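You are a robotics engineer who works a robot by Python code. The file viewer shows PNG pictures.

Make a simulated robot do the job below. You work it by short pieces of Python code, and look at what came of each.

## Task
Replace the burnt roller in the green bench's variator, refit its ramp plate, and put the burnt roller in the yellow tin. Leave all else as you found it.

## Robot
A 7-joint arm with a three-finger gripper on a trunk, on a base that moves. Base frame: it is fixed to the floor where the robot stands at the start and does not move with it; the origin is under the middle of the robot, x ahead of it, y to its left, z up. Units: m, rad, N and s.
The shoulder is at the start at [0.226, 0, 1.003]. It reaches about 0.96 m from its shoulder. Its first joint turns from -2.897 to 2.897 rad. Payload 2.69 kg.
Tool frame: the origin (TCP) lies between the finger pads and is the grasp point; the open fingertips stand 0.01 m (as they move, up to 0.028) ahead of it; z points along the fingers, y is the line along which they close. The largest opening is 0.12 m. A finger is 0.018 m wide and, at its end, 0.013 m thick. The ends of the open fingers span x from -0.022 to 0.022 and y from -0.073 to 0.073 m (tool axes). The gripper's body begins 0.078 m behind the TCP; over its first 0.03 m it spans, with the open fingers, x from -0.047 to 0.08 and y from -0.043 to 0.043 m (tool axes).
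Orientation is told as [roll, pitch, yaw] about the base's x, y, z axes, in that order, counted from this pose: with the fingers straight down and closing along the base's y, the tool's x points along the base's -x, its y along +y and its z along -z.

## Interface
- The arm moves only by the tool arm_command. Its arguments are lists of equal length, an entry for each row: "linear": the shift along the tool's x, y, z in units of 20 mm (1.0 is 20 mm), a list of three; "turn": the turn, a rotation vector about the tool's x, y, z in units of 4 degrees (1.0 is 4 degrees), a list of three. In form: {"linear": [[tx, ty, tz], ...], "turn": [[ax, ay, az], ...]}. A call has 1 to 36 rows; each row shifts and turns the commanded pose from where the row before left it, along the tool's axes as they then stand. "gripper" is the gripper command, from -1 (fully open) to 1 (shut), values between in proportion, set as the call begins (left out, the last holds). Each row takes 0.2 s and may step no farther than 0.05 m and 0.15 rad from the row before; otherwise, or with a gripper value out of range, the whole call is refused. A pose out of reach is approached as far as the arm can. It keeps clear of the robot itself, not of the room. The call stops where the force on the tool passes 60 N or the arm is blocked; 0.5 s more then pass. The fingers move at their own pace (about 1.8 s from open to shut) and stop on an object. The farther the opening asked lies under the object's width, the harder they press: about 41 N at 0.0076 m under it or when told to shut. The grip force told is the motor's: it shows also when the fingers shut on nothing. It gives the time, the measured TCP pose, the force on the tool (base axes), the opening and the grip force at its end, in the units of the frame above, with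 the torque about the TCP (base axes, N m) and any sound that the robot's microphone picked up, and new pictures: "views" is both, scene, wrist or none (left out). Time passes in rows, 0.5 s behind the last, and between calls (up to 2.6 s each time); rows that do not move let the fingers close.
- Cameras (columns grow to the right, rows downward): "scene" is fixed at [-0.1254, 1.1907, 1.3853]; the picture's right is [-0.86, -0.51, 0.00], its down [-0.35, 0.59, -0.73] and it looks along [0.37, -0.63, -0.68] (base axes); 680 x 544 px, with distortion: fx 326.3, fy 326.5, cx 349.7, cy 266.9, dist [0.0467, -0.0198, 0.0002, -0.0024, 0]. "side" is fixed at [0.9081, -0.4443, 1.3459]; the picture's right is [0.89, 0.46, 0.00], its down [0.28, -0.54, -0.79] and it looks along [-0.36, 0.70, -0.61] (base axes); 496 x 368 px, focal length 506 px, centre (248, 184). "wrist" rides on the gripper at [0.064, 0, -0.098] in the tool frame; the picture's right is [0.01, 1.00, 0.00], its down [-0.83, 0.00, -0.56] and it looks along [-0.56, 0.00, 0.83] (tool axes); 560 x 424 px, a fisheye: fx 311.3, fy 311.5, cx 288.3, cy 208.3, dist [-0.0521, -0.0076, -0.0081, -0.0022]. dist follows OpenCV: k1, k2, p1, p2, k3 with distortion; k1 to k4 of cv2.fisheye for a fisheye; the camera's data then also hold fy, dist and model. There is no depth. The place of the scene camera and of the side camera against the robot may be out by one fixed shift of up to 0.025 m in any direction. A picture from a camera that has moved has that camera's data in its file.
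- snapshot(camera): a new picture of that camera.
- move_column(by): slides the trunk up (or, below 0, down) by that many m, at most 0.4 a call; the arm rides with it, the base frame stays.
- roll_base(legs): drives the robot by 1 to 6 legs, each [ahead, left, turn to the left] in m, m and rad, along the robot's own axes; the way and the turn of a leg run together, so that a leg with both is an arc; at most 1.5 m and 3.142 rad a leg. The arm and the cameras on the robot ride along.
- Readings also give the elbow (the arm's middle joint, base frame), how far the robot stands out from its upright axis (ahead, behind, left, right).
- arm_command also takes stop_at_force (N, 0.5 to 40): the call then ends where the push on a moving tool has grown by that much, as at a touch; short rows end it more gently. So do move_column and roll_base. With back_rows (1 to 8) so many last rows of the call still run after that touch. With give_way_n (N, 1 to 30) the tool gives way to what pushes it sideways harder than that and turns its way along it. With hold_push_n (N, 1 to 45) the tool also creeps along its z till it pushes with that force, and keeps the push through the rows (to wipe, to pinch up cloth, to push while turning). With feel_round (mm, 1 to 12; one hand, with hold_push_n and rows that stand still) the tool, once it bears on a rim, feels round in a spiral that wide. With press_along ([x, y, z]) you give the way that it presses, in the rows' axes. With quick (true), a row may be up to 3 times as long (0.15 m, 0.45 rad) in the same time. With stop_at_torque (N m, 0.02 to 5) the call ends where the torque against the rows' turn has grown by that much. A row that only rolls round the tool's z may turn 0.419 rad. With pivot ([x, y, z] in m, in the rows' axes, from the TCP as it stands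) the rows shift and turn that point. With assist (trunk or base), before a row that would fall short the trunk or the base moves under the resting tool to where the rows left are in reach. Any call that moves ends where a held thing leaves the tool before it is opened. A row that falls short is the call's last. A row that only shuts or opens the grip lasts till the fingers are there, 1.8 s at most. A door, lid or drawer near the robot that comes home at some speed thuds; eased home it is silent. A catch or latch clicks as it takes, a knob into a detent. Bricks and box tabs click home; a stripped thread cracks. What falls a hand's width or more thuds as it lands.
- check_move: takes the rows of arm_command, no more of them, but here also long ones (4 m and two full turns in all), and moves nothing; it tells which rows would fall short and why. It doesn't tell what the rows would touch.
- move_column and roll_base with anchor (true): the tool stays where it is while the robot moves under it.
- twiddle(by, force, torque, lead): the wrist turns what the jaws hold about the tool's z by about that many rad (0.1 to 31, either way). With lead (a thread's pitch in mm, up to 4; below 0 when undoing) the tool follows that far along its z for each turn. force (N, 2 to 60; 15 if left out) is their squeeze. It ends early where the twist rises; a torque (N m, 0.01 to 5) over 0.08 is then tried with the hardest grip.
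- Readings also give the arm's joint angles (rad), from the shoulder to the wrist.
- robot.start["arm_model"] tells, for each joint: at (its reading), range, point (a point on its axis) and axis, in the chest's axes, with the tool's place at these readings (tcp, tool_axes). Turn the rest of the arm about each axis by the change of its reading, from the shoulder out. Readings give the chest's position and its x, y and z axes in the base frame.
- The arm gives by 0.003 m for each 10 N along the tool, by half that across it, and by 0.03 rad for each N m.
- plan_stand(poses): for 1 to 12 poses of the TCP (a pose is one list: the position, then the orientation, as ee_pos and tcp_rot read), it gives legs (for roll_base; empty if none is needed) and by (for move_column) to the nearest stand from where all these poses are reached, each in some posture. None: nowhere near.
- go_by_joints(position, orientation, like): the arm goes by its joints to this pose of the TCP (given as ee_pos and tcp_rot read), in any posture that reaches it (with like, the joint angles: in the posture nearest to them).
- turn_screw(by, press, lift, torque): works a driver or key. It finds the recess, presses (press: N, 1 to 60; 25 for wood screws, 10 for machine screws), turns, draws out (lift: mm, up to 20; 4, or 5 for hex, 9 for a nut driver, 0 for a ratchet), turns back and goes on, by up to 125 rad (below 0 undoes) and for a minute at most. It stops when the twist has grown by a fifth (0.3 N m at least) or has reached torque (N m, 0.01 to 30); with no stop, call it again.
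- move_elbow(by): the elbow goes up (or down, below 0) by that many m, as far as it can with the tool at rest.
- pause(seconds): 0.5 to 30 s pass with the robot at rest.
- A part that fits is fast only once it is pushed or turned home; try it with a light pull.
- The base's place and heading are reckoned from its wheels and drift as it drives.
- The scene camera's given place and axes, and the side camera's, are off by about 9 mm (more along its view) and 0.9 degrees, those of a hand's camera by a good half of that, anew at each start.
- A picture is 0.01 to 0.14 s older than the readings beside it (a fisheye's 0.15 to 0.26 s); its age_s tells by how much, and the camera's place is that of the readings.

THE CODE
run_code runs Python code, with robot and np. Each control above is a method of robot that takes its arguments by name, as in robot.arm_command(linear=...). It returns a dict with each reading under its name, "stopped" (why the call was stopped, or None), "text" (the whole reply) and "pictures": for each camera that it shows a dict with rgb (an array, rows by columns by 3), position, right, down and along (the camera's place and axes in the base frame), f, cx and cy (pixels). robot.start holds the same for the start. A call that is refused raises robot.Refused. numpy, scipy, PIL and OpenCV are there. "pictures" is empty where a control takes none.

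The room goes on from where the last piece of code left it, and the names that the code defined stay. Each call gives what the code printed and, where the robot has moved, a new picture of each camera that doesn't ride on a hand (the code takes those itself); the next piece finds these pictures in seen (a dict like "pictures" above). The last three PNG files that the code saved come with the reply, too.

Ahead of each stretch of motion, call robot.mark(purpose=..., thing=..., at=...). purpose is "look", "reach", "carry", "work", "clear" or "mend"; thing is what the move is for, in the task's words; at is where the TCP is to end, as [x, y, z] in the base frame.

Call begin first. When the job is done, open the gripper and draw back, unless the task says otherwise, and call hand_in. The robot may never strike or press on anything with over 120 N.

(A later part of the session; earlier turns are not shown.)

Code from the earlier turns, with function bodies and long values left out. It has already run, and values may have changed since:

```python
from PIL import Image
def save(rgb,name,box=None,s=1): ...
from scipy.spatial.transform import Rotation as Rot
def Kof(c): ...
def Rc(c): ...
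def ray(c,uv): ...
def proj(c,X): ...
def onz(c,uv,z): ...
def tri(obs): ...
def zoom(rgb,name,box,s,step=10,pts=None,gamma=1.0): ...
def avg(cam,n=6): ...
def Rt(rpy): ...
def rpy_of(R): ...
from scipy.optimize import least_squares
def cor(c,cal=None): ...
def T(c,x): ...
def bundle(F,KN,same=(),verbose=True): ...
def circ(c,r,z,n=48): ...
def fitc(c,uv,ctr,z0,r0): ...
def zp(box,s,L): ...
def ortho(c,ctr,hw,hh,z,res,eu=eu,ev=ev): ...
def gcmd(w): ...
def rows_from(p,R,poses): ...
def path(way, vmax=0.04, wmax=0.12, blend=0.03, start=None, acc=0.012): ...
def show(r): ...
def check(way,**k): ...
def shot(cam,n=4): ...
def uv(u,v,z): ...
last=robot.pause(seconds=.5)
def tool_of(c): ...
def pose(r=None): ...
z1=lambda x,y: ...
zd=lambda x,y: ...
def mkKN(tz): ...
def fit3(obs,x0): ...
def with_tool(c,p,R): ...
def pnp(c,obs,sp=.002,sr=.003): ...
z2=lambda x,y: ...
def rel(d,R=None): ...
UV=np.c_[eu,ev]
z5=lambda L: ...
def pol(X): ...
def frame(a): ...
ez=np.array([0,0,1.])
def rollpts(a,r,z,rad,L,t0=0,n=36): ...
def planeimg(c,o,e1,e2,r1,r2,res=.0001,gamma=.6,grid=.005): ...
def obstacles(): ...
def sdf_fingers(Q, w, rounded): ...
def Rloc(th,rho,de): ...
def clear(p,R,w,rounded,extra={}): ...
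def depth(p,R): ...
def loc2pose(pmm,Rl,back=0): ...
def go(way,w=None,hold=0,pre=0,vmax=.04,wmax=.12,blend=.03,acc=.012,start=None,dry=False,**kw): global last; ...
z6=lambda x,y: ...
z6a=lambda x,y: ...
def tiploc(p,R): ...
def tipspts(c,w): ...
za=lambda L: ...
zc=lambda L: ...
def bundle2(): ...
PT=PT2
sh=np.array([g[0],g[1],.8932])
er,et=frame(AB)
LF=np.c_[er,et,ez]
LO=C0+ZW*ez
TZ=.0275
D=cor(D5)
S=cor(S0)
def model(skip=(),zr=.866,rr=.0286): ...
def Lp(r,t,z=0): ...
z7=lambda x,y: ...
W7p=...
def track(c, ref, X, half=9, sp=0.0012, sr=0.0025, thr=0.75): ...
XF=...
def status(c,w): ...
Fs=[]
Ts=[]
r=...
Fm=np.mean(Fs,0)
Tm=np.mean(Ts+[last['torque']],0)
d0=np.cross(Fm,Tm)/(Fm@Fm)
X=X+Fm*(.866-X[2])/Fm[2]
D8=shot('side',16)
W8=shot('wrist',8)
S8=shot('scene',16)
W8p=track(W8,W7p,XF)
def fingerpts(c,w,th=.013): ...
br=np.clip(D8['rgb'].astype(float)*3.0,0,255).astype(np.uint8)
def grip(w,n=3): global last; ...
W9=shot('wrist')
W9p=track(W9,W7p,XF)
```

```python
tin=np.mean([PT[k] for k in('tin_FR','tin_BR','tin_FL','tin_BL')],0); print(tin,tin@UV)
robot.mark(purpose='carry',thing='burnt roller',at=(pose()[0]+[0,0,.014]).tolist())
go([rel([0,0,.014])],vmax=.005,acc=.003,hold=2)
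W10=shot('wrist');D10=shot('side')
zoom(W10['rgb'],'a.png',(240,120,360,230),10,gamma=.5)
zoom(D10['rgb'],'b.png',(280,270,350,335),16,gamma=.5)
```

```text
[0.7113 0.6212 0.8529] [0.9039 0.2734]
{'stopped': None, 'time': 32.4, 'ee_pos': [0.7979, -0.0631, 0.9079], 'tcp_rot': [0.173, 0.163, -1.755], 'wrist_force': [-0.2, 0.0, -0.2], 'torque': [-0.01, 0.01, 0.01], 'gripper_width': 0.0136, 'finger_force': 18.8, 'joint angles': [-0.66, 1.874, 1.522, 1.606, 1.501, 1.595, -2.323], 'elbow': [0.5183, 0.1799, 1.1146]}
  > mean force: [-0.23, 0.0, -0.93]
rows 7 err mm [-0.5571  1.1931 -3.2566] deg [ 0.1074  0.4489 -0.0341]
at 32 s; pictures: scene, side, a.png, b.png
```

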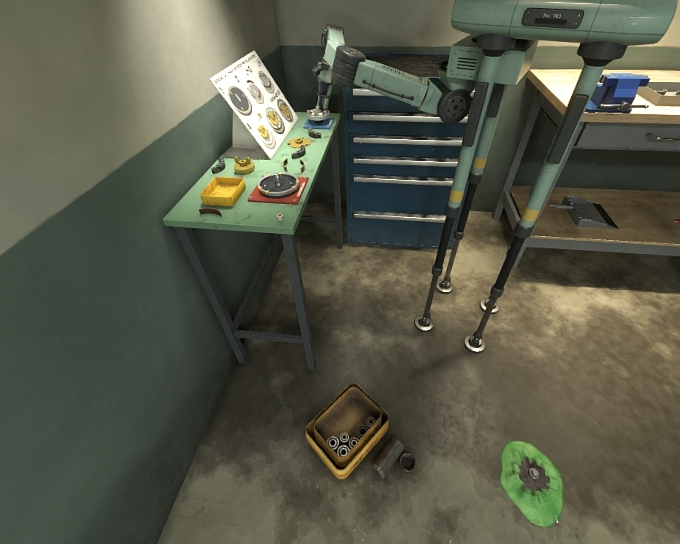

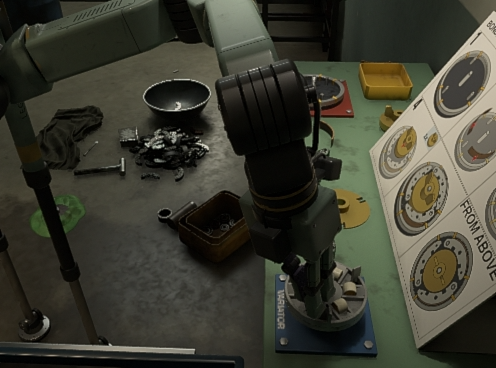

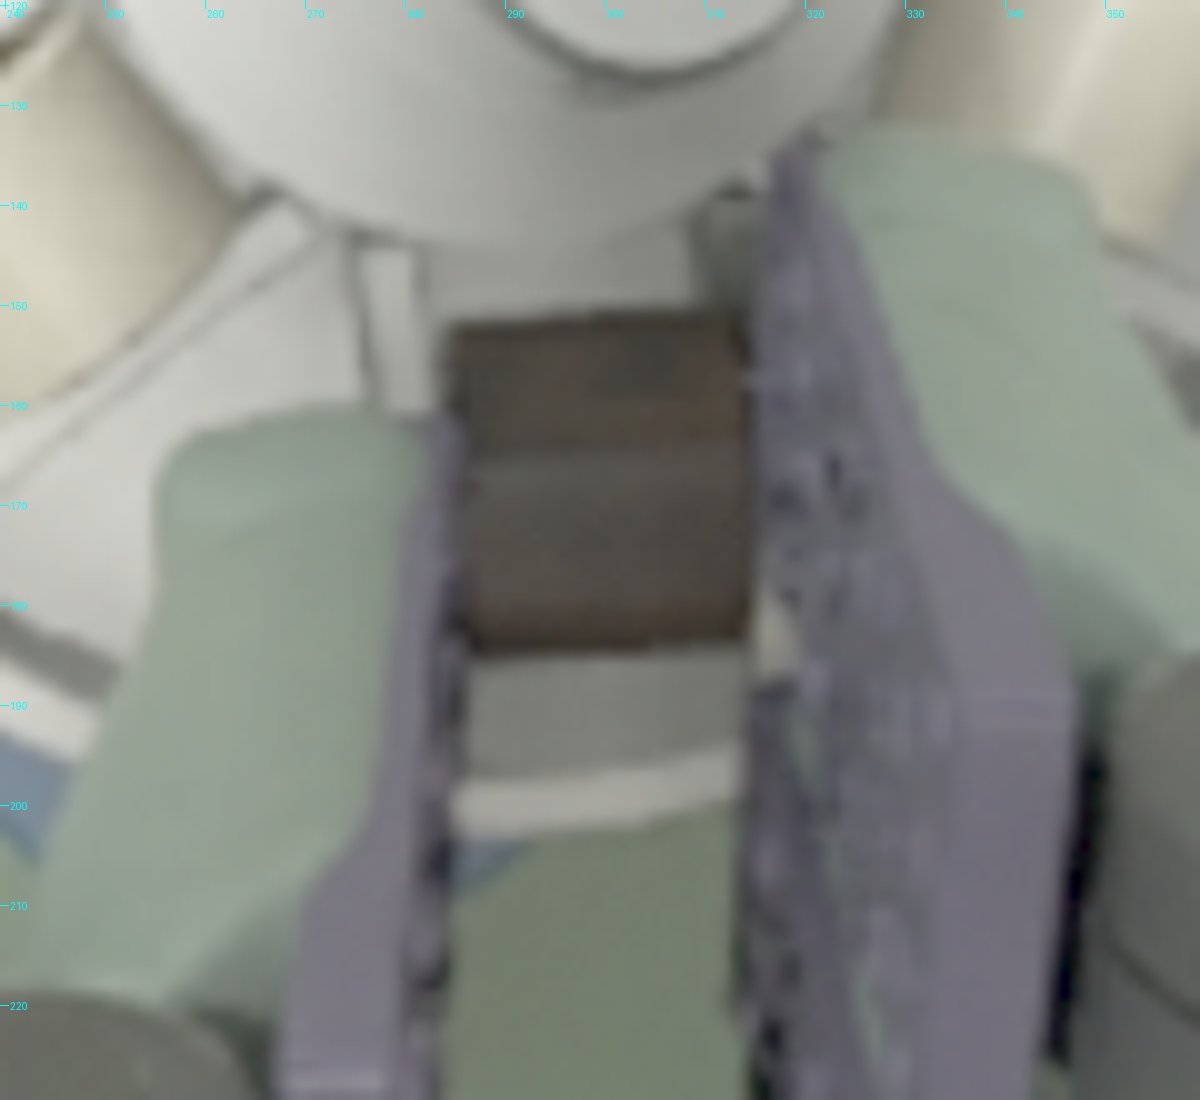

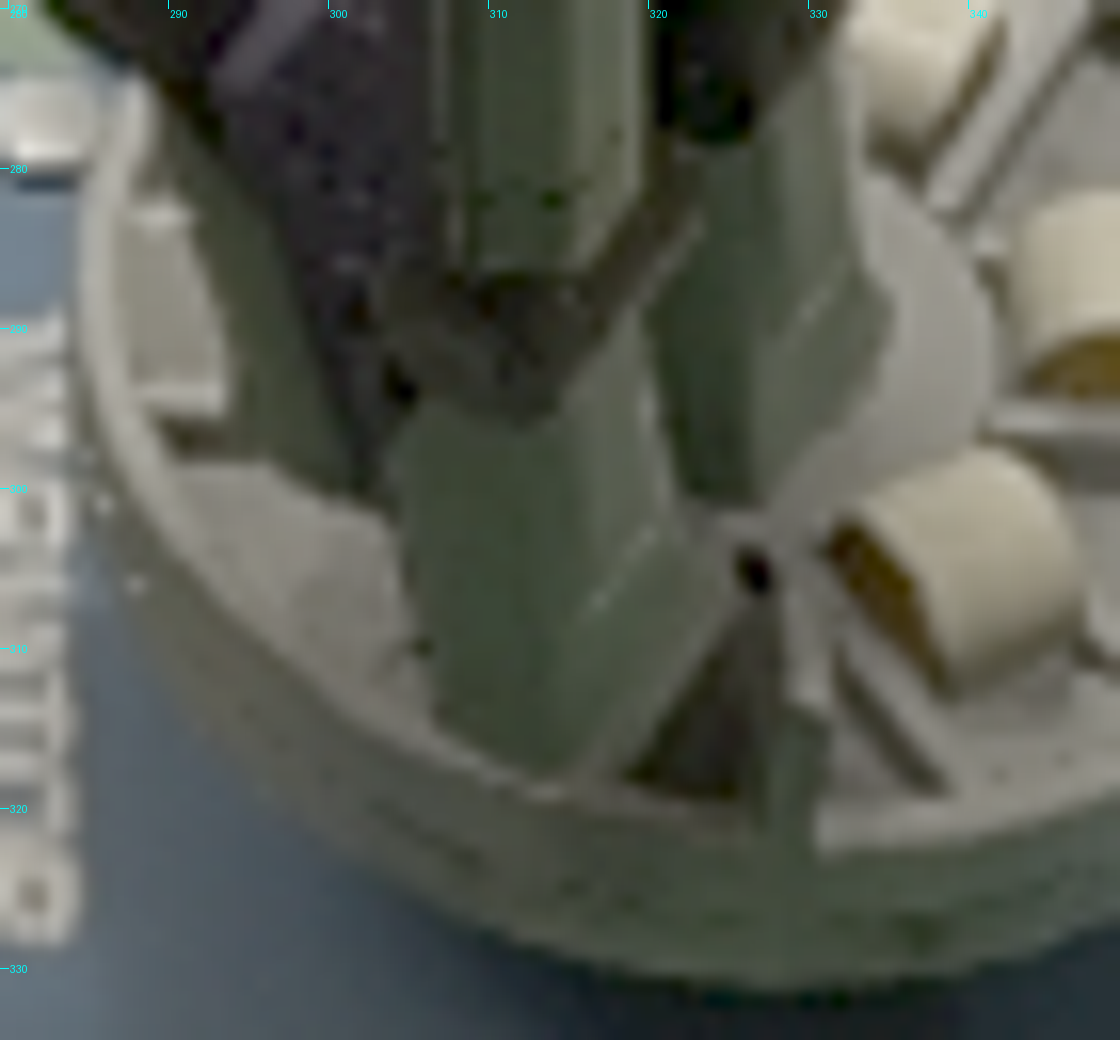

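```python
print('stud',tri([(D,(313.3,77)),(S,(277,174))]))
def Rlean(camaz,lean,leanaz):
    a,b=frame(leanaz); return Rot.from_rotvec(b*np.radians(lean)).as_matrix()@Rt([0,0,np.radians(camaz+180)])
Rtin=Rlean(35,25,232); off=np.array([.004,0,.031])
def tinp(z): return np.array([tin[0]-.006,tin[1]-.008,z])-Rtin@off
p0,Rn=pose()
Rm=(Rot.from_matrix(Rn)*Rot.from_rotvec(.6*Rot.from_matrix(Rn.T@Rtin).as_rotvec())).as_matrix()
way=[(p0+[0,0,.06],Rn),(uv(.77,.02,.975),Rm),(tinp(.92),Rtin),(tinp(.842),Rtin)]
ps=go(way,dry=True,blend=.035); check(way+[(tinp(.828),Rtin)])
rt=PT['roller_top']
for az in(0,-20,-40,-70):
    Rp=Rlean(az,15,az); print(az,end=' ');check([way[2],(rt+[0,0,.1]-Rp[:,2]*.02,Rp),(rt-Rp[:,2]*.02,Rp)])
```

```text
stud (array([0.5895, 0.4994, 0.8721]), [array([ 0.1, -0. ]), array([0.1, 0. ])])
24 every row is in reach
every row is in reach
0 every row is in reach
-20 every row is in reach
-40 every row is in reach
-70 every row is in reach
at 32 s; pictures: scene, side
```

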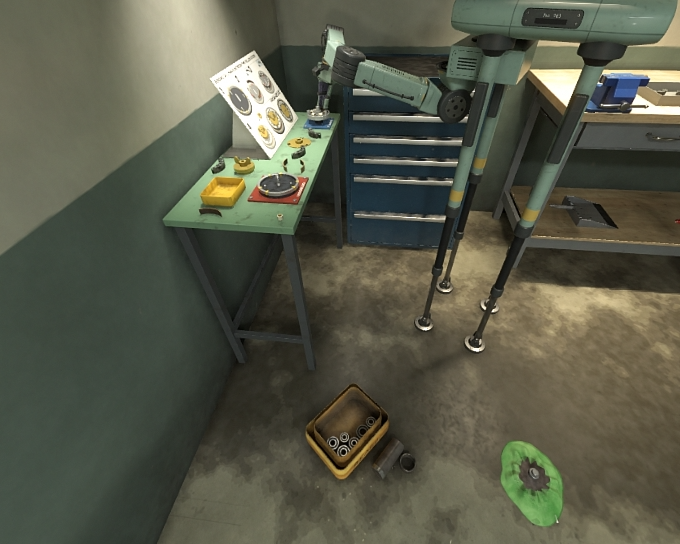

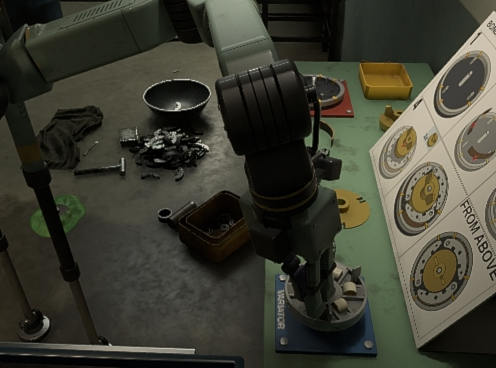

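```python
robot.mark(purpose='carry',thing='burnt roller',at=tinp(.829).tolist())
r=go(way,blend=.035,acc=.01)
if r['stopped'] is None and r['gripper_width']>.011:
    go([rel([0,0,-.015])],vmax=.0025,acc=.002,stop_at_force=2)
W11=shot('wrist');S11=shot('scene');D11=shot('side',10)
zoom(W11['rgb'],'a.png',(0,0,560,424),2.2,step=20,gamma=.8)
zoom(S11['rgb'],'b.png',(185,130,305,235),9)
zoom(D11['rgb'],'c.png',(275,245,375,340),12,gamma=.6)
```

```text
{'stopped': None, 'time': 37.5, 'ee_pos': [0.6949, 0.6019, 0.8686], 'tcp_rot': [-0.14, 0.418, -2.557], 'wrist_force': [0.6, 0.8, 0.1], 'torque': [0.02, -0.03, 0.01], 'gripper_width': 0.0136, 'finger_force': 19.0, 'joint angles': [-1.405, 1.667, 1.496, 0.986, 1.747, 1.304, -0.22], 'elbow': [0.3167, 0.3479, 1.0375]}
rows 24 err mm [-0.5664  1.3284  1.6544] deg [0.2552 0.035  0.2297]
{'stopped': "stopped in row 8: the force on the tool changed by as much as was asked; the commanded pose now lies on the row's line, as far along as the tool got", 'time': 39.5, 'ee_pos': [0.6949, 0.6009, 0.8585], 'tcp_rot': [-0.139, 0.418, -2.555], 'wrist_force': [-0.4, -1.2, 1.2], 'torque': [-0.01, 0.0, 0.01], 'gripper_width': 0.0136, 'finger_force': 18.6, 'joint angles': [-1.407, 1.653, 1.504, 0.997, 1.756, 1.292, -0.229], 'elbow': [0.3202, 0.3478, 1.035]}
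  > stopped in row 8: the force on the tool changed by as much as was asked; the commanded pose now lies on the row's line, as far along as the tool got
rows 8 err mm [-0.4186 -0.3345  4.144 ] deg [-0.069   0.1093 -0.0087]
at 40 s; pictures: scene, side, a.png, b.png, c.png
```

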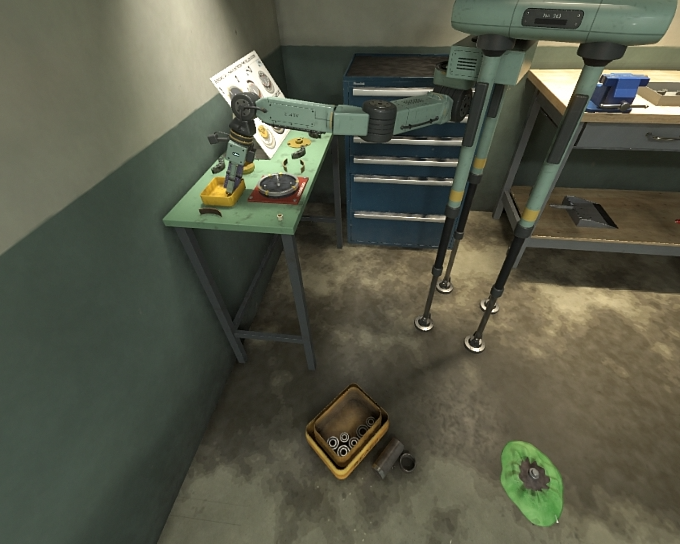

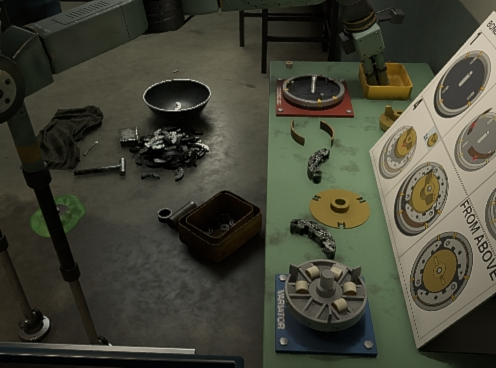

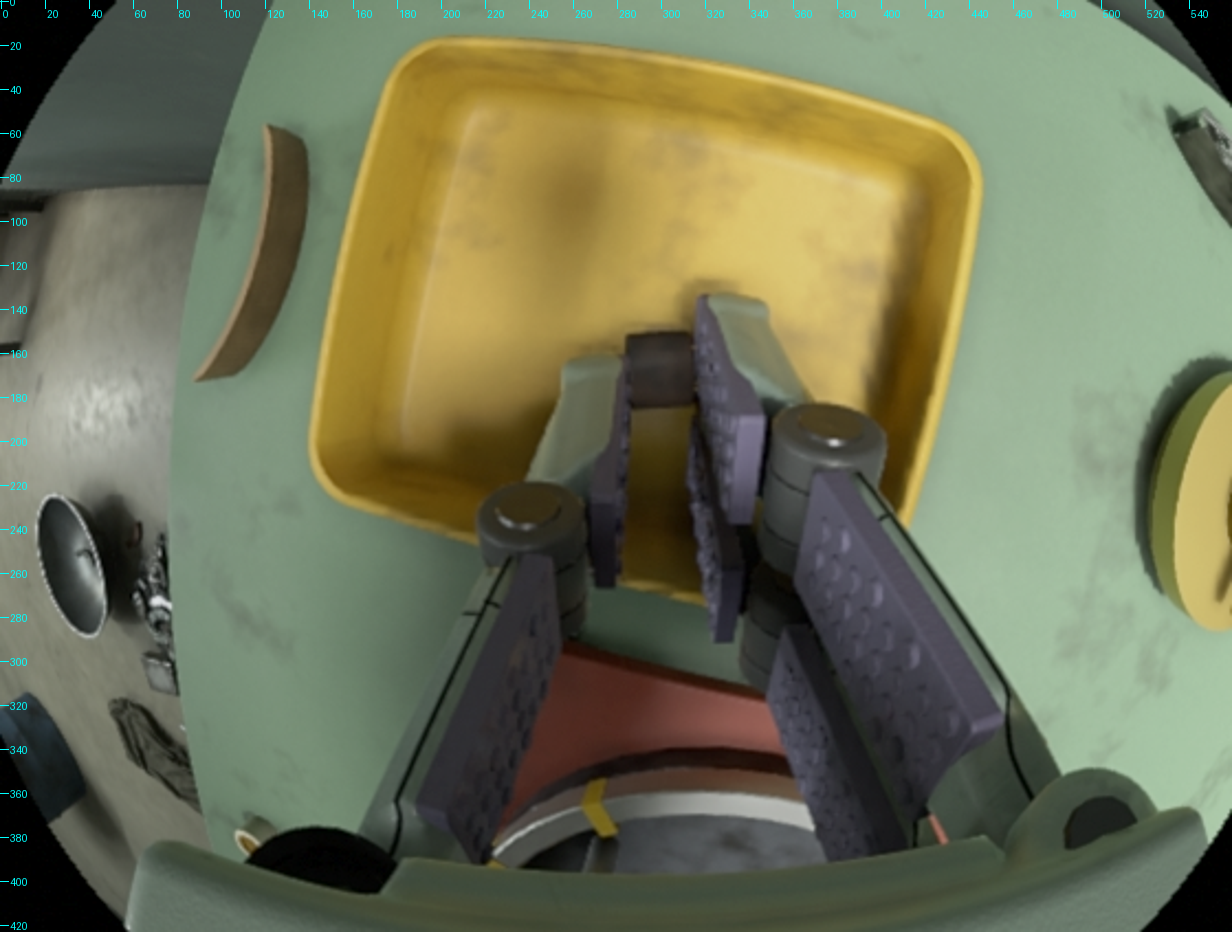

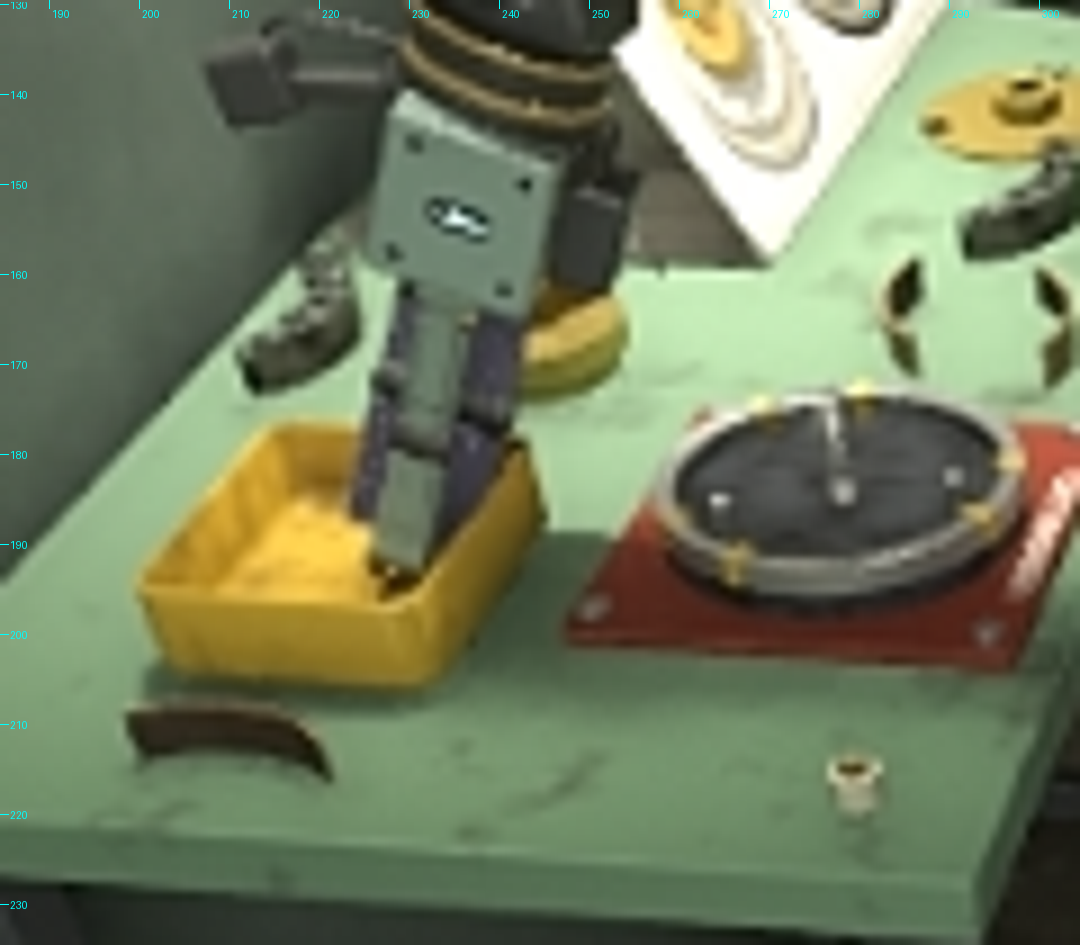

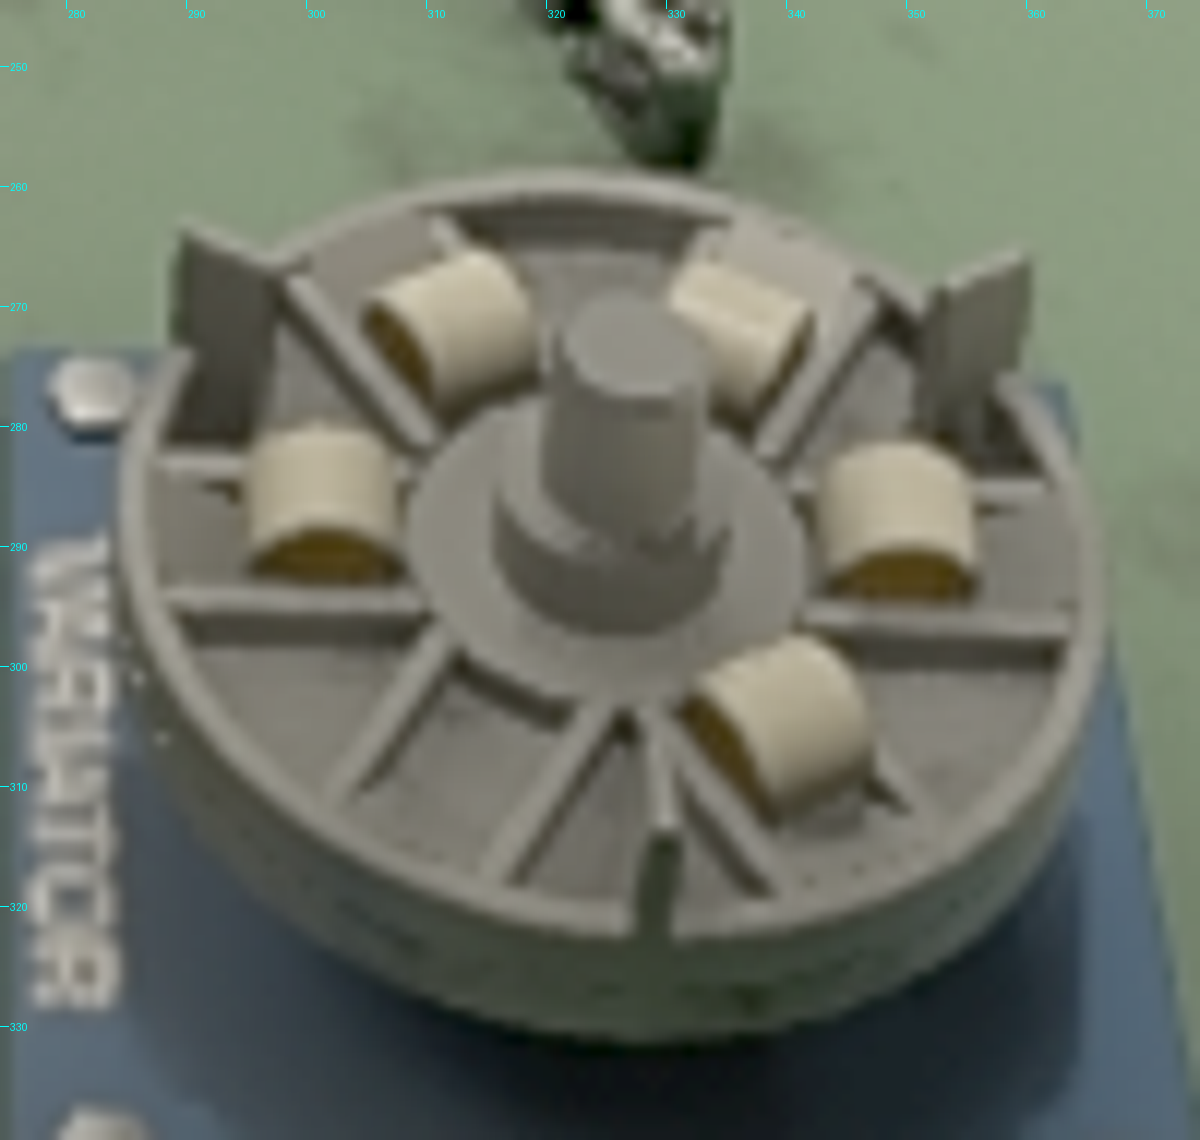

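```python
def onplane(c,u,o,n):
    d=ray(c,u); t=((o-c['position'])@n)/(d@n); return c['position']+d*np.array(t)[...,None]
X=onplane(D,z5([(455,682),(420,722),(385,765),(352,800),(452,648),(400,718)]),Lp(0,-7.5),et); print((X-LO)@LF*1000)
Image.fromarray(planeimg(cor(D11),Lp(0,-7.5),er,-ez,(.01,.06),(-.012,.016),res=.00005)).save('a.png')
# place pose family: tool y = outward, tool z = along +t pitched down
def Rplace(al,psi=0,de=0):
    a=np.radians(al); z=np.array([0,np.cos(a),-np.sin(a)]); y=np.array([1.,0,0]); R=np.c_[np.cross(y,z),y,z]
    return Rot.from_euler('yz',[-psi,de],degrees=True).as_matrix()@R
def hold(al,xt,gap=1.5):
    # roller centre in the tip frame when picked with lean al, its axis crossing the tips' line at x=xt
    a=np.radians(al); ax=np.array([np.sin(a),0,np.cos(a)]); h=(22-xt)*np.sin(a)+gap
    return np.array([xt,0,0])+ax*(h-6.5),13-h
for al in (0,5,8,10,12,15):
  for xt in (0,-3,-5):
    o,ln=hold(al,xt)
    for rc,zc_ in ((42.8,7.5),):
        R=Rplace(al); p=np.array([rc,0,zc_])-R@o; c=clear(p,R,16,True)
        print(al,xt,'line %.1f'%ln,{k:c[k] for k in('rim','wall','nb-','rib','rib2')})
```

```text
[[17.4957 -7.5    -9.4992]
 [25.5555 -7.5    -7.376 ]
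 [33.3644 -7.5    -5.8499]
 [40.7221 -7.5    -3.4307]
 [19.3208 -7.5    -2.3154]
 [30.8132 -7.5    -1.2462]]
0 0 line 11.5 {'rim': -2.5, 'wall': -1.5, 'nb-': -2.03, 'rib': 12.55, 'rib2': 20.4}
0 -3 line 11.5 {'rim': 0.5, 'wall': 1.5, 'nb-': -1.87, 'rib': 12.61, 'rib2': 20.4}
0 -5 line 11.5 {'rim': 0.8, 'wall': 3.5, 'nb-': -1.46, 'rib': 12.7, 'rib2': 20.4}
5 0 line 9.6 {'rim': 0.46, 'wall': -0.61, 'nb-': -1.87, 'rib': 14.44, 'rib2': 20.4}
5 -3 line 9.3 {'rim': 0.8, 'wall': 2.37, 'nb-': -1.3, 'rib': 14.59, 'rib2': 20.4}
5 -5 line 9.1 {'rim': 0.8, 'wall': 4.36, 'nb-': -0.71, 'rib': 14.77, 'rib2': 20.4}
8 0 line 8.4 {'rim': 0.8, 'wall': -0.26, 'nb-': -1.68, 'rib': 15.11, 'rib2': 20.4}
8 -3 line 8.0 {'rim': 0.8, 'wall': 2.68, 'nb-': -0.91, 'rib': 15.26, 'rib2': 20.4}
8 -5 line 7.7 {'rim': 0.8, 'wall': 4.64, 'nb-': -0.27, 'rib': 15.51, 'rib2': 20.4}
10 0 line 7.7 {'rim': 0.8, 'wall': -0.11, 'nb-': -1.46, 'rib': 15.56, 'rib2': 20.4}
10 -3 line 7.2 {'rim': 0.81, 'wall': 2.8, 'nb-': -0.71, 'rib': 15.7, 'rib2': 20.4}
10 -5 line 6.8 {'rim': 0.81, 'wall': 4.74, 'nb-': -0.03, 'rib': 15.97, 'rib2': 20.4}
12 0 line 6.9 {'rim': 0.81, 'wall': -0.02, 'nb-': -1.27, 'rib': 16.01, 'rib2': 20.4}
12 -3 line 6.3 {'rim': 0.83, 'wall': 2.85, 'nb-': -0.49, 'rib': 16.14, 'rib2': 20.4}
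12 -5 line 5.9 {'rim': 0.85, 'wall': 4.77, 'nb-': 0.26, 'rib': 16.4, 'rib2': 20.4}
15 0 line 5.8 {'rim': 0.87, 'wall': 0.01, 'nb-': -1.07, 'rib': 16.66, 'rib2': 20.4}
15 -3 line 5.0 {'rim': 0.92, 'wall': 2.8, 'nb-': -0.08, 'rib': 16.8, 'rib2': 20.4}
15 -5 line 4.5 {'rim': 0.94, 'wall': 4.67, 'nb-': 0.83, 'rib': 17.02, 'rib2': 20.4}
at 40 s; pictures: a.png
```

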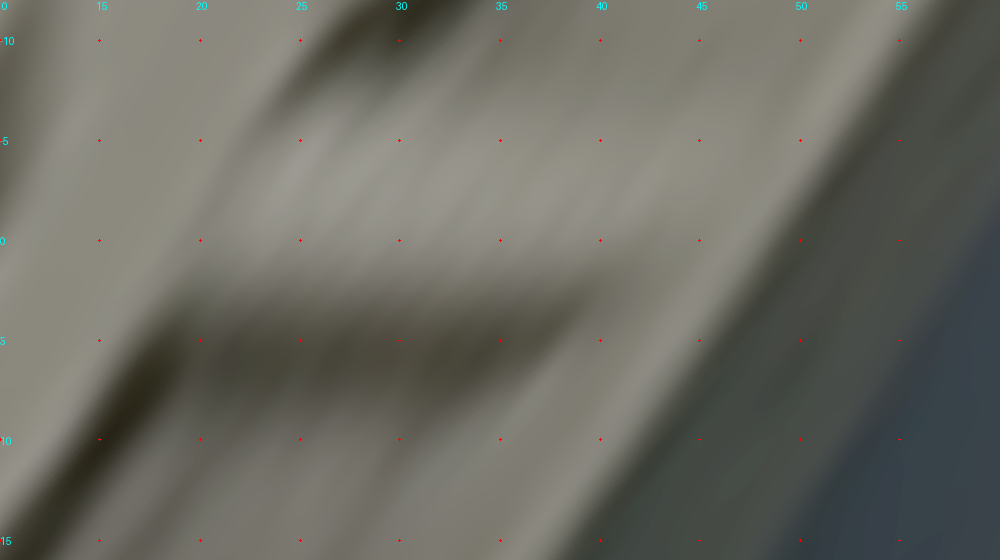

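```python
AL=10;XT=-5.5; ohold,ln=hold(AL,XT,1.2); print(ohold,ln)
Rp=Rlean(-10,AL,-10); rc0=rt-[0,0,.0065]
def pickpose(c,up=0): return c+[0,0,up]-Rp@(ohold/1000+[0,0,TZ]),Rp
print(Rp.T@[0,0,-1])
Rl=Rplace(13,0,2); PL=loc2pose(np.array([43,0,8])-Rl@ohold,Rl); print(PL[0],rpy_of(PL[1]),clear(np.array([43,0,8])-Rl@ohold,Rl,20,True))
p0,Rn=pose()
way=[(p0+[-.008,-.01,.075],Rn),pickpose(rc0,.085),pickpose(rc0,.025)]
check(way+[pickpose(rc0),pickpose(rc0,.12),(PL[0]+[0,0,.07],PL[1]),PL])
robot.mark(purpose='clear',thing='burnt roller',at=way[0][0].tolist())
grip(.03,2)
robot.mark(purpose='reach',thing='new roller',at=way[-1][0].tolist())
go(way,hold=3)
W12=shot('wrist');S12=shot('scene',10);D12=shot('side',10)
zoom(W12['rgb'],'a.png',(0,0,560,424),2.2,step=20,gamma=.8)
zoom(W12['rgb'],'b.png',(240,120,360,230),10,gamma=.8,pts=proj(cor(W12),np.vstack([circ(rt,.008,rt[2],24),circ(rt,.008,rt[2]-.013,24)])))
zoom(S12['rgb'],'c.png',(190,140,320,240),9)
```

```text
[-5.5911  0.     -0.5167] 7.0246751141594155
[0.1736 0.     0.9848]
[ 0.7802 -0.0683  0.8839] [0.     1.3439 3.0761] {'shaft': 12.31, 'collar': 8.36, 'rim': 3.04, 'wall': 5.9, 'nb+': 17.38, 'nb-': 0.58, 'rib': 15.66, 'rib2': 19.96}
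would fall short: row 7 (row 7: joint 5 at its end (1 is at the shoulder); short by 0.07 m and 0.0 rad; another posture of the arm reaches the last pose; with assist the robot looks for a place from which the rows are in reach)
{'stopped': None, 'time': 40.5, 'ee_pos': [0.694, 0.6023, 0.8625], 'tcp_rot': [-0.139, 0.418, -2.555], 'wrist_force': [-1.0, 0.2, 3.7], 'torque': [-0.07, -0.01, 0.0], 'gripper_width': 0.0304, 'finger_force': 0.1, 'joint angles': [-1.408, 1.655, 1.501, 0.993, 1.754, 1.292, -0.225], 'elbow': [0.3187, 0.3494, 1.0352]}
  > mean force: [-0.15, 0.48, 2.19]
{'stopped': None, 'time': 44.2, 'ee_pos': [0.4921, 0.6262, 0.8729], 'tcp_rot': [-0.001, -0.177, 2.966], 'wrist_force': [-0.3, -0.1, -0.6], 'torque': [0.02, 0.0, 0.0], 'gripper_width': 0.0304, 'finger_force': 0.0, 'joint angles': [-1.482, 1.731, 1.58, 0.733, 1.6, 1.787, 0.941], 'elbow': [0.293, 0.3485, 1.0601]}
  > mean force: [0.28, -0.05, -0.39]
rows 18 err mm [ 1.3783  0.3655 -3.4519] deg [ 0.0918  0.0412 -0.0367]
at 44 s; pictures: scene, side, a.png, b.png, c.png
```

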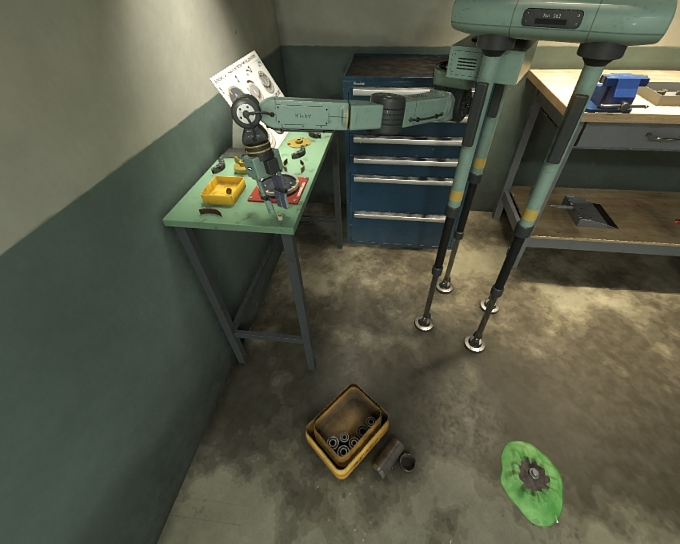

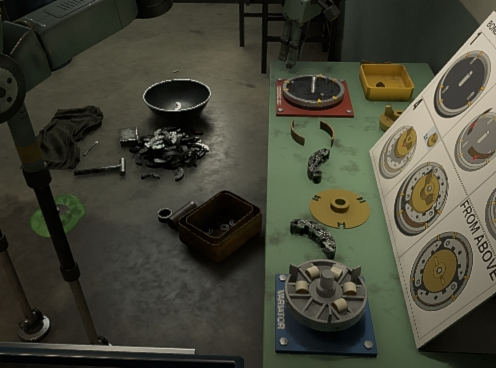

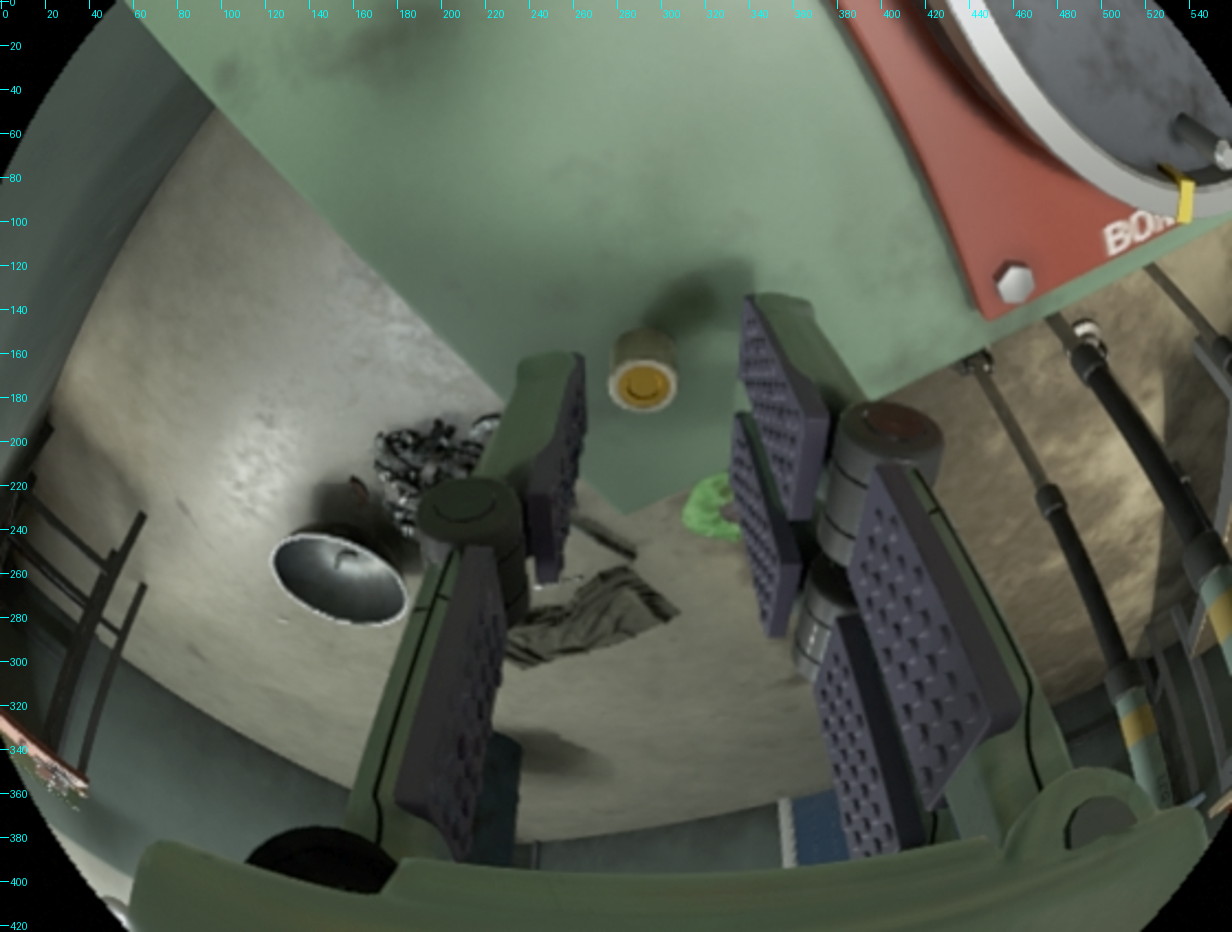

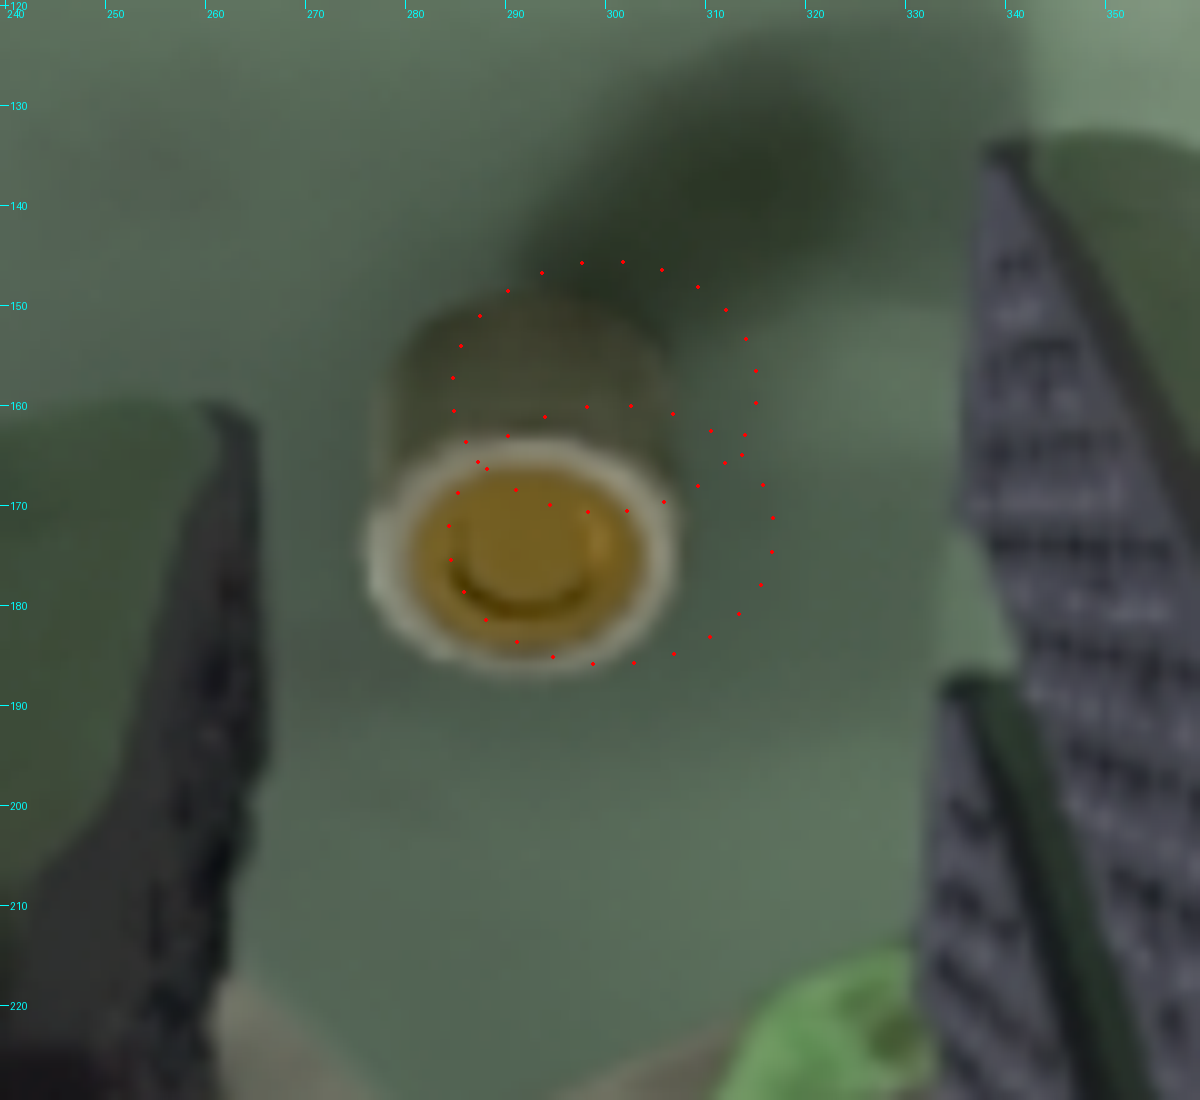

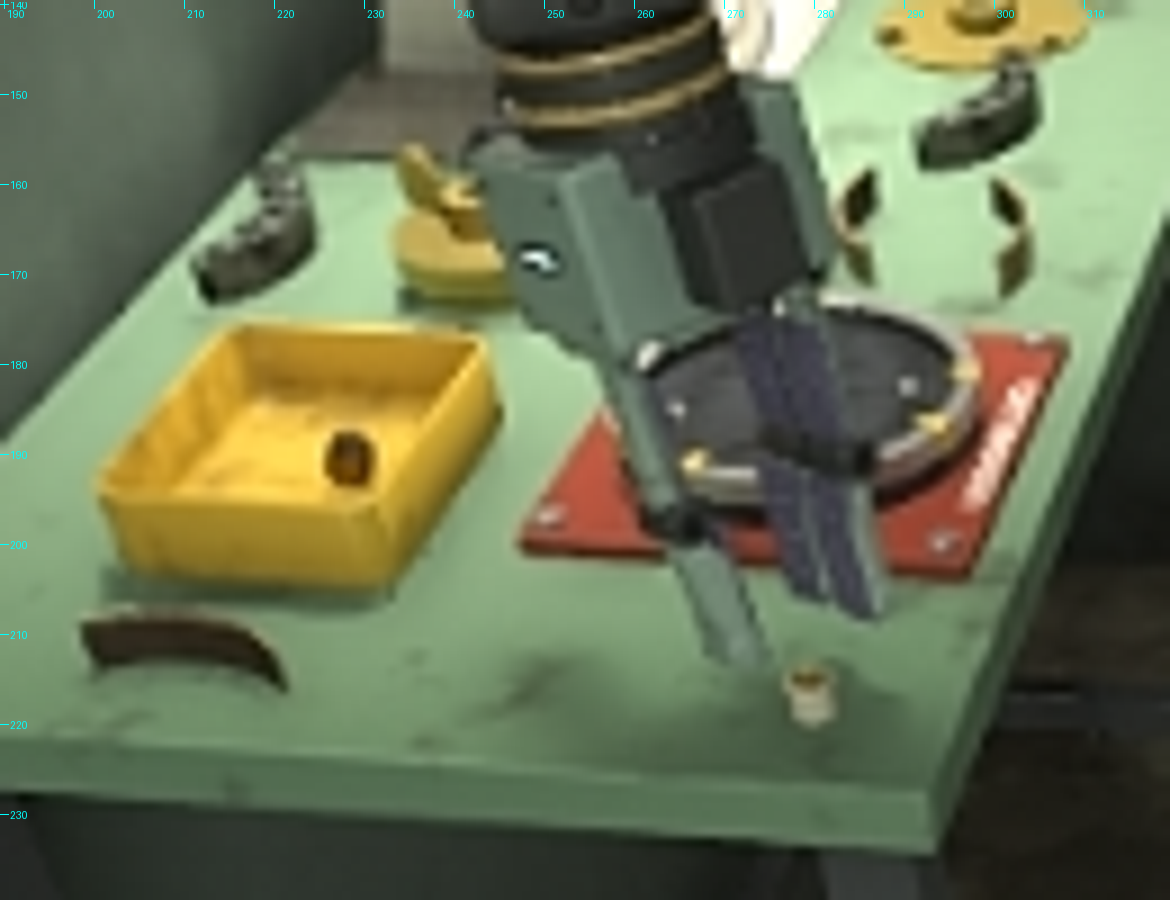

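```python
Wc=cor(W12); zb=lambda L:zp((240,120),10,L)
print(W12['p'],last['ee_pos'])
for z in(.8305,.8315,.8325):
    X=onz(Wc,zb([(366,555),(678,555),(522,438),(522,677)]),z); print(z,X.mean(0),np.linalg.norm(X[0]-X[1]),np.linalg.norm(X[2]-X[3]),onz(Wc,zb((525,292)),z-.013)-X[2])
print(onz(Wc,z6(1016,285),.830),PT['redbolt_FL'],onz(Wc,z6(626,515),.8185),PT['bench_FL'])
AM=robot.start['arm_model'];qa=np.array(AM['at']);rng=np.array(AM['range'])
def fk(q,chest=np.array([.1262,.001,1.0021])):
    R=np.eye(3);t=np.zeros(3);J=[]
    for i in range(7):
        a=np.array(AM['axis'][i]);a=a/np.linalg.norm(a);p=np.array(AM['point'][i]);J.append(R@p+t+chest)
        Q=Rot.from_rotvec(a*(q[i]-qa[i])).as_matrix(); t=t+R@(p-Q@p);R=R@Q
    return R@np.array(AM['tcp'])+t+chest,R@np.array(AM['tool_axes']).T,np.array(J)
def ik(P,q0,ezv,dz=0):
    ch=np.array([.1262,.001,1.0021+dz])
    def f(q):
        p,R,J=fk(q,ch); return np.r_[p-P[0],.2*Rot.from_matrix(R@P[1].T).as_rotvec(),.3*(J[3,2]-ezv)]
    s=least_squares(f,q0); return s.x.round(2),round(s.cost,7),fk(s.x,ch)[2][3]
print(fk(np.array(last['joint angles']))[0])
for dz in(0,-.05,-.1,-.15):
    for e in(.85,.9,.95,1.,1.05): print(dz,e,*ik(PL,[-.9,1.6,1.6,2.1,2.8,1.1,-1.3],e,dz))
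for e in(1.05,1.15,1.25): print('flip',e,*ik(PL,[-.9,1.9,1.6,2.1,0,-1.1,1.6],e))
```

```text
[0.4911 0.6256 0.8725] [0.4921, 0.6262, 0.8729]
0.8305 [0.4783 0.6317 0.8305] 0.015540574533877232 0.015015056791412459 [ 0.0001 -0.0002 -0.013 ]
0.8315 [0.479  0.6315 0.8315] 0.015414730937430416 0.01489346870318798 [ 0.0001 -0.0002 -0.013 ]
0.8325 [0.4798 0.6314 0.8325] 0.015288887340983702 0.014771880614963538 [-0.     -0.0002 -0.013 ]
[0.4954 0.5423 0.83  ] [0.4953 0.5393 0.8303] [0.4233 0.6457 0.8185] [0.4224 0.6396 0.8185]
[0.4917 0.627  0.8719]
0 0.85 [-1.07  1.14  1.61  2.37  3.15  1.29 -1.2 ] 0.0 [0.4142 0.2699 0.85  ]
0 0.9 [-1.06  1.29  1.67  2.37  3.13  1.29 -1.37] 0.0 [0.4266 0.2842 0.9   ]
0 0.95 [-1.04  1.44  1.73  2.37  3.11  1.28 -1.52] 0.0 [0.4376 0.2898 0.95  ]
0 1.0 [-1.01  1.59  1.79  2.37  3.1   1.28 -1.67] 0.0 [0.4472 0.2873 1.    ]
0 1.05 [-0.97  1.73  1.85  2.37  3.08  1.27 -1.83] 0.0 [0.4555 0.2766 1.05  ]
-0.05 0.85 [-1.03  1.28  1.5   2.39  2.99  1.35 -1.24] 0.0 [0.4351 0.278  0.85  ]
-0.05 0.9 [-1.03  1.42  1.56  2.39  2.97  1.32 -1.39] 0.0 [0.4392 0.2886 0.9   ]
-0.05 0.95 [-1.03  1.57  1.62  2.39  2.95  1.3  -1.54] 0.0 [0.442  0.2912 0.95  ]
-0.05 1.0 [-1.02  1.71  1.68  2.39  2.94  1.27 -1.69] 0.0 [0.4435 0.2861 1.    ]
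-0.05 1.05 [-1.    1.86  1.74  2.39  2.93  1.24 -1.84] 0.0 [0.4437 0.2729 1.05  ]
-0.1 0.85 [-1.    1.41  1.39  2.39  2.83  1.38 -1.27] 0.0 [0.4477 0.2821 0.85  ]
-0.1 0.9 [-1.02  1.55  1.45  2.39  2.81  1.33 -1.41] 0.0 [0.4436 0.29   0.9   ]
-0.1 0.95 [-1.04  1.7   1.51  2.39  2.79  1.28 -1.56] 0.0 [0.4383 0.29   0.95  ]
-0.1 1.0 [-1.04  1.85  1.57  2.39  2.77  1.23 -1.7 ] 0.0 [0.4316 0.2821 1.    ]
-0.1 1.05 [-1.04  2.    1.63  2.39  2.77  1.17 -1.85] 0.0 [0.4235 0.2656 1.05  ]
-0.15 0.85 [-0.99  1.54  1.28  2.36  2.68  1.38 -1.29] 0.0 [0.4521 0.2835 0.85  ]
-0.15 0.9 [-1.03  1.68  1.34  2.36  2.64  1.31 -1.43] 0.0 [0.4399 0.2888 0.9   ]
-0.15 0.95 [-1.06  1.83  1.4   2.36  2.62  1.24 -1.56] 0.0 [0.4264 0.2859 0.95  ]
-0.15 1.0 [-1.08  1.98  1.46  2.36  2.61  1.16 -1.71] 0.0 [0.4114 0.2742 1.    ]
-0.15 1.05 [-1.1   2.15  1.52  2.36  2.61  1.08 -1.87] 0.0 [0.3947 0.2525 1.05  ]
flip 1.05 [-0.97  1.73  1.85  2.37 -0.06 -1.27  1.31] 0.0 [0.4555 0.2766 1.05  ]
flip 1.15 [-0.85  2.04  2.02  2.37 -0.09 -1.25  0.97] 0.0 [0.4672 0.2265 1.15  ]
flip 1.25 [-0.5   2.4   2.43  2.37 -0.11 -1.2   0.49] 0.0 [0.4673 0.107  1.25  ]
at 44 s; pictures: none, as the robot has not moved
```

```python
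rn=np.array([.479,.6315,.825]); Gn=pickpose(rn)
robot.mark(purpose='reach',thing='new roller',at=Gn[0].tolist())
go([pickpose(rn,.010),Gn],start=(W12['p'],W12['R']),vmax=.004,acc=.002,blend=.004,hold=2,stop_at_force=3)
W13=shot('wrist');S13=shot('scene',10)
print(W13['p'],Gn[0])
zoom(W13['rgb'],'b.png',(240,120,360,230),10,gamma=.7,pts=proj(cor(W13),np.vstack([circ(rn,.008,.8315,24),circ(rn,.008,.8185,24),tipspts(W13,.0304)])))
zoom(S13['rgb'],'c.png',(255,190,305,235),20,pts=proj(S,np.vstack([circ(rn,.008,.8315,12),tipspts(W13,.0304)])))
```

```text
{'stopped': None, 'time': 46.4, 'ee_pos': [0.4908, 0.6287, 0.8521], 'tcp_rot': [0.001, -0.175, 2.966], 'wrist_force': [1.1, 0.3, 2.0], 'torque': [-0.04, -0.06, 0.0], 'gripper_width': 0.0304, 'finger_force': 0.0, 'joint angles': [-1.489, 1.702, 1.592, 0.737, 1.609, 1.759, 0.941], 'elbow': [0.2902, 0.3525, 1.049]}
  > mean force: [-0.29, -0.45, 1.79]
rows 10 err mm [0.343  0.274  1.2846] deg [0.0224 0.0576 0.0209]
[0.4894 0.63   0.8519] [0.489  0.6297 0.8506]
at 46 s; pictures: scene, side, b.png, c.png
```

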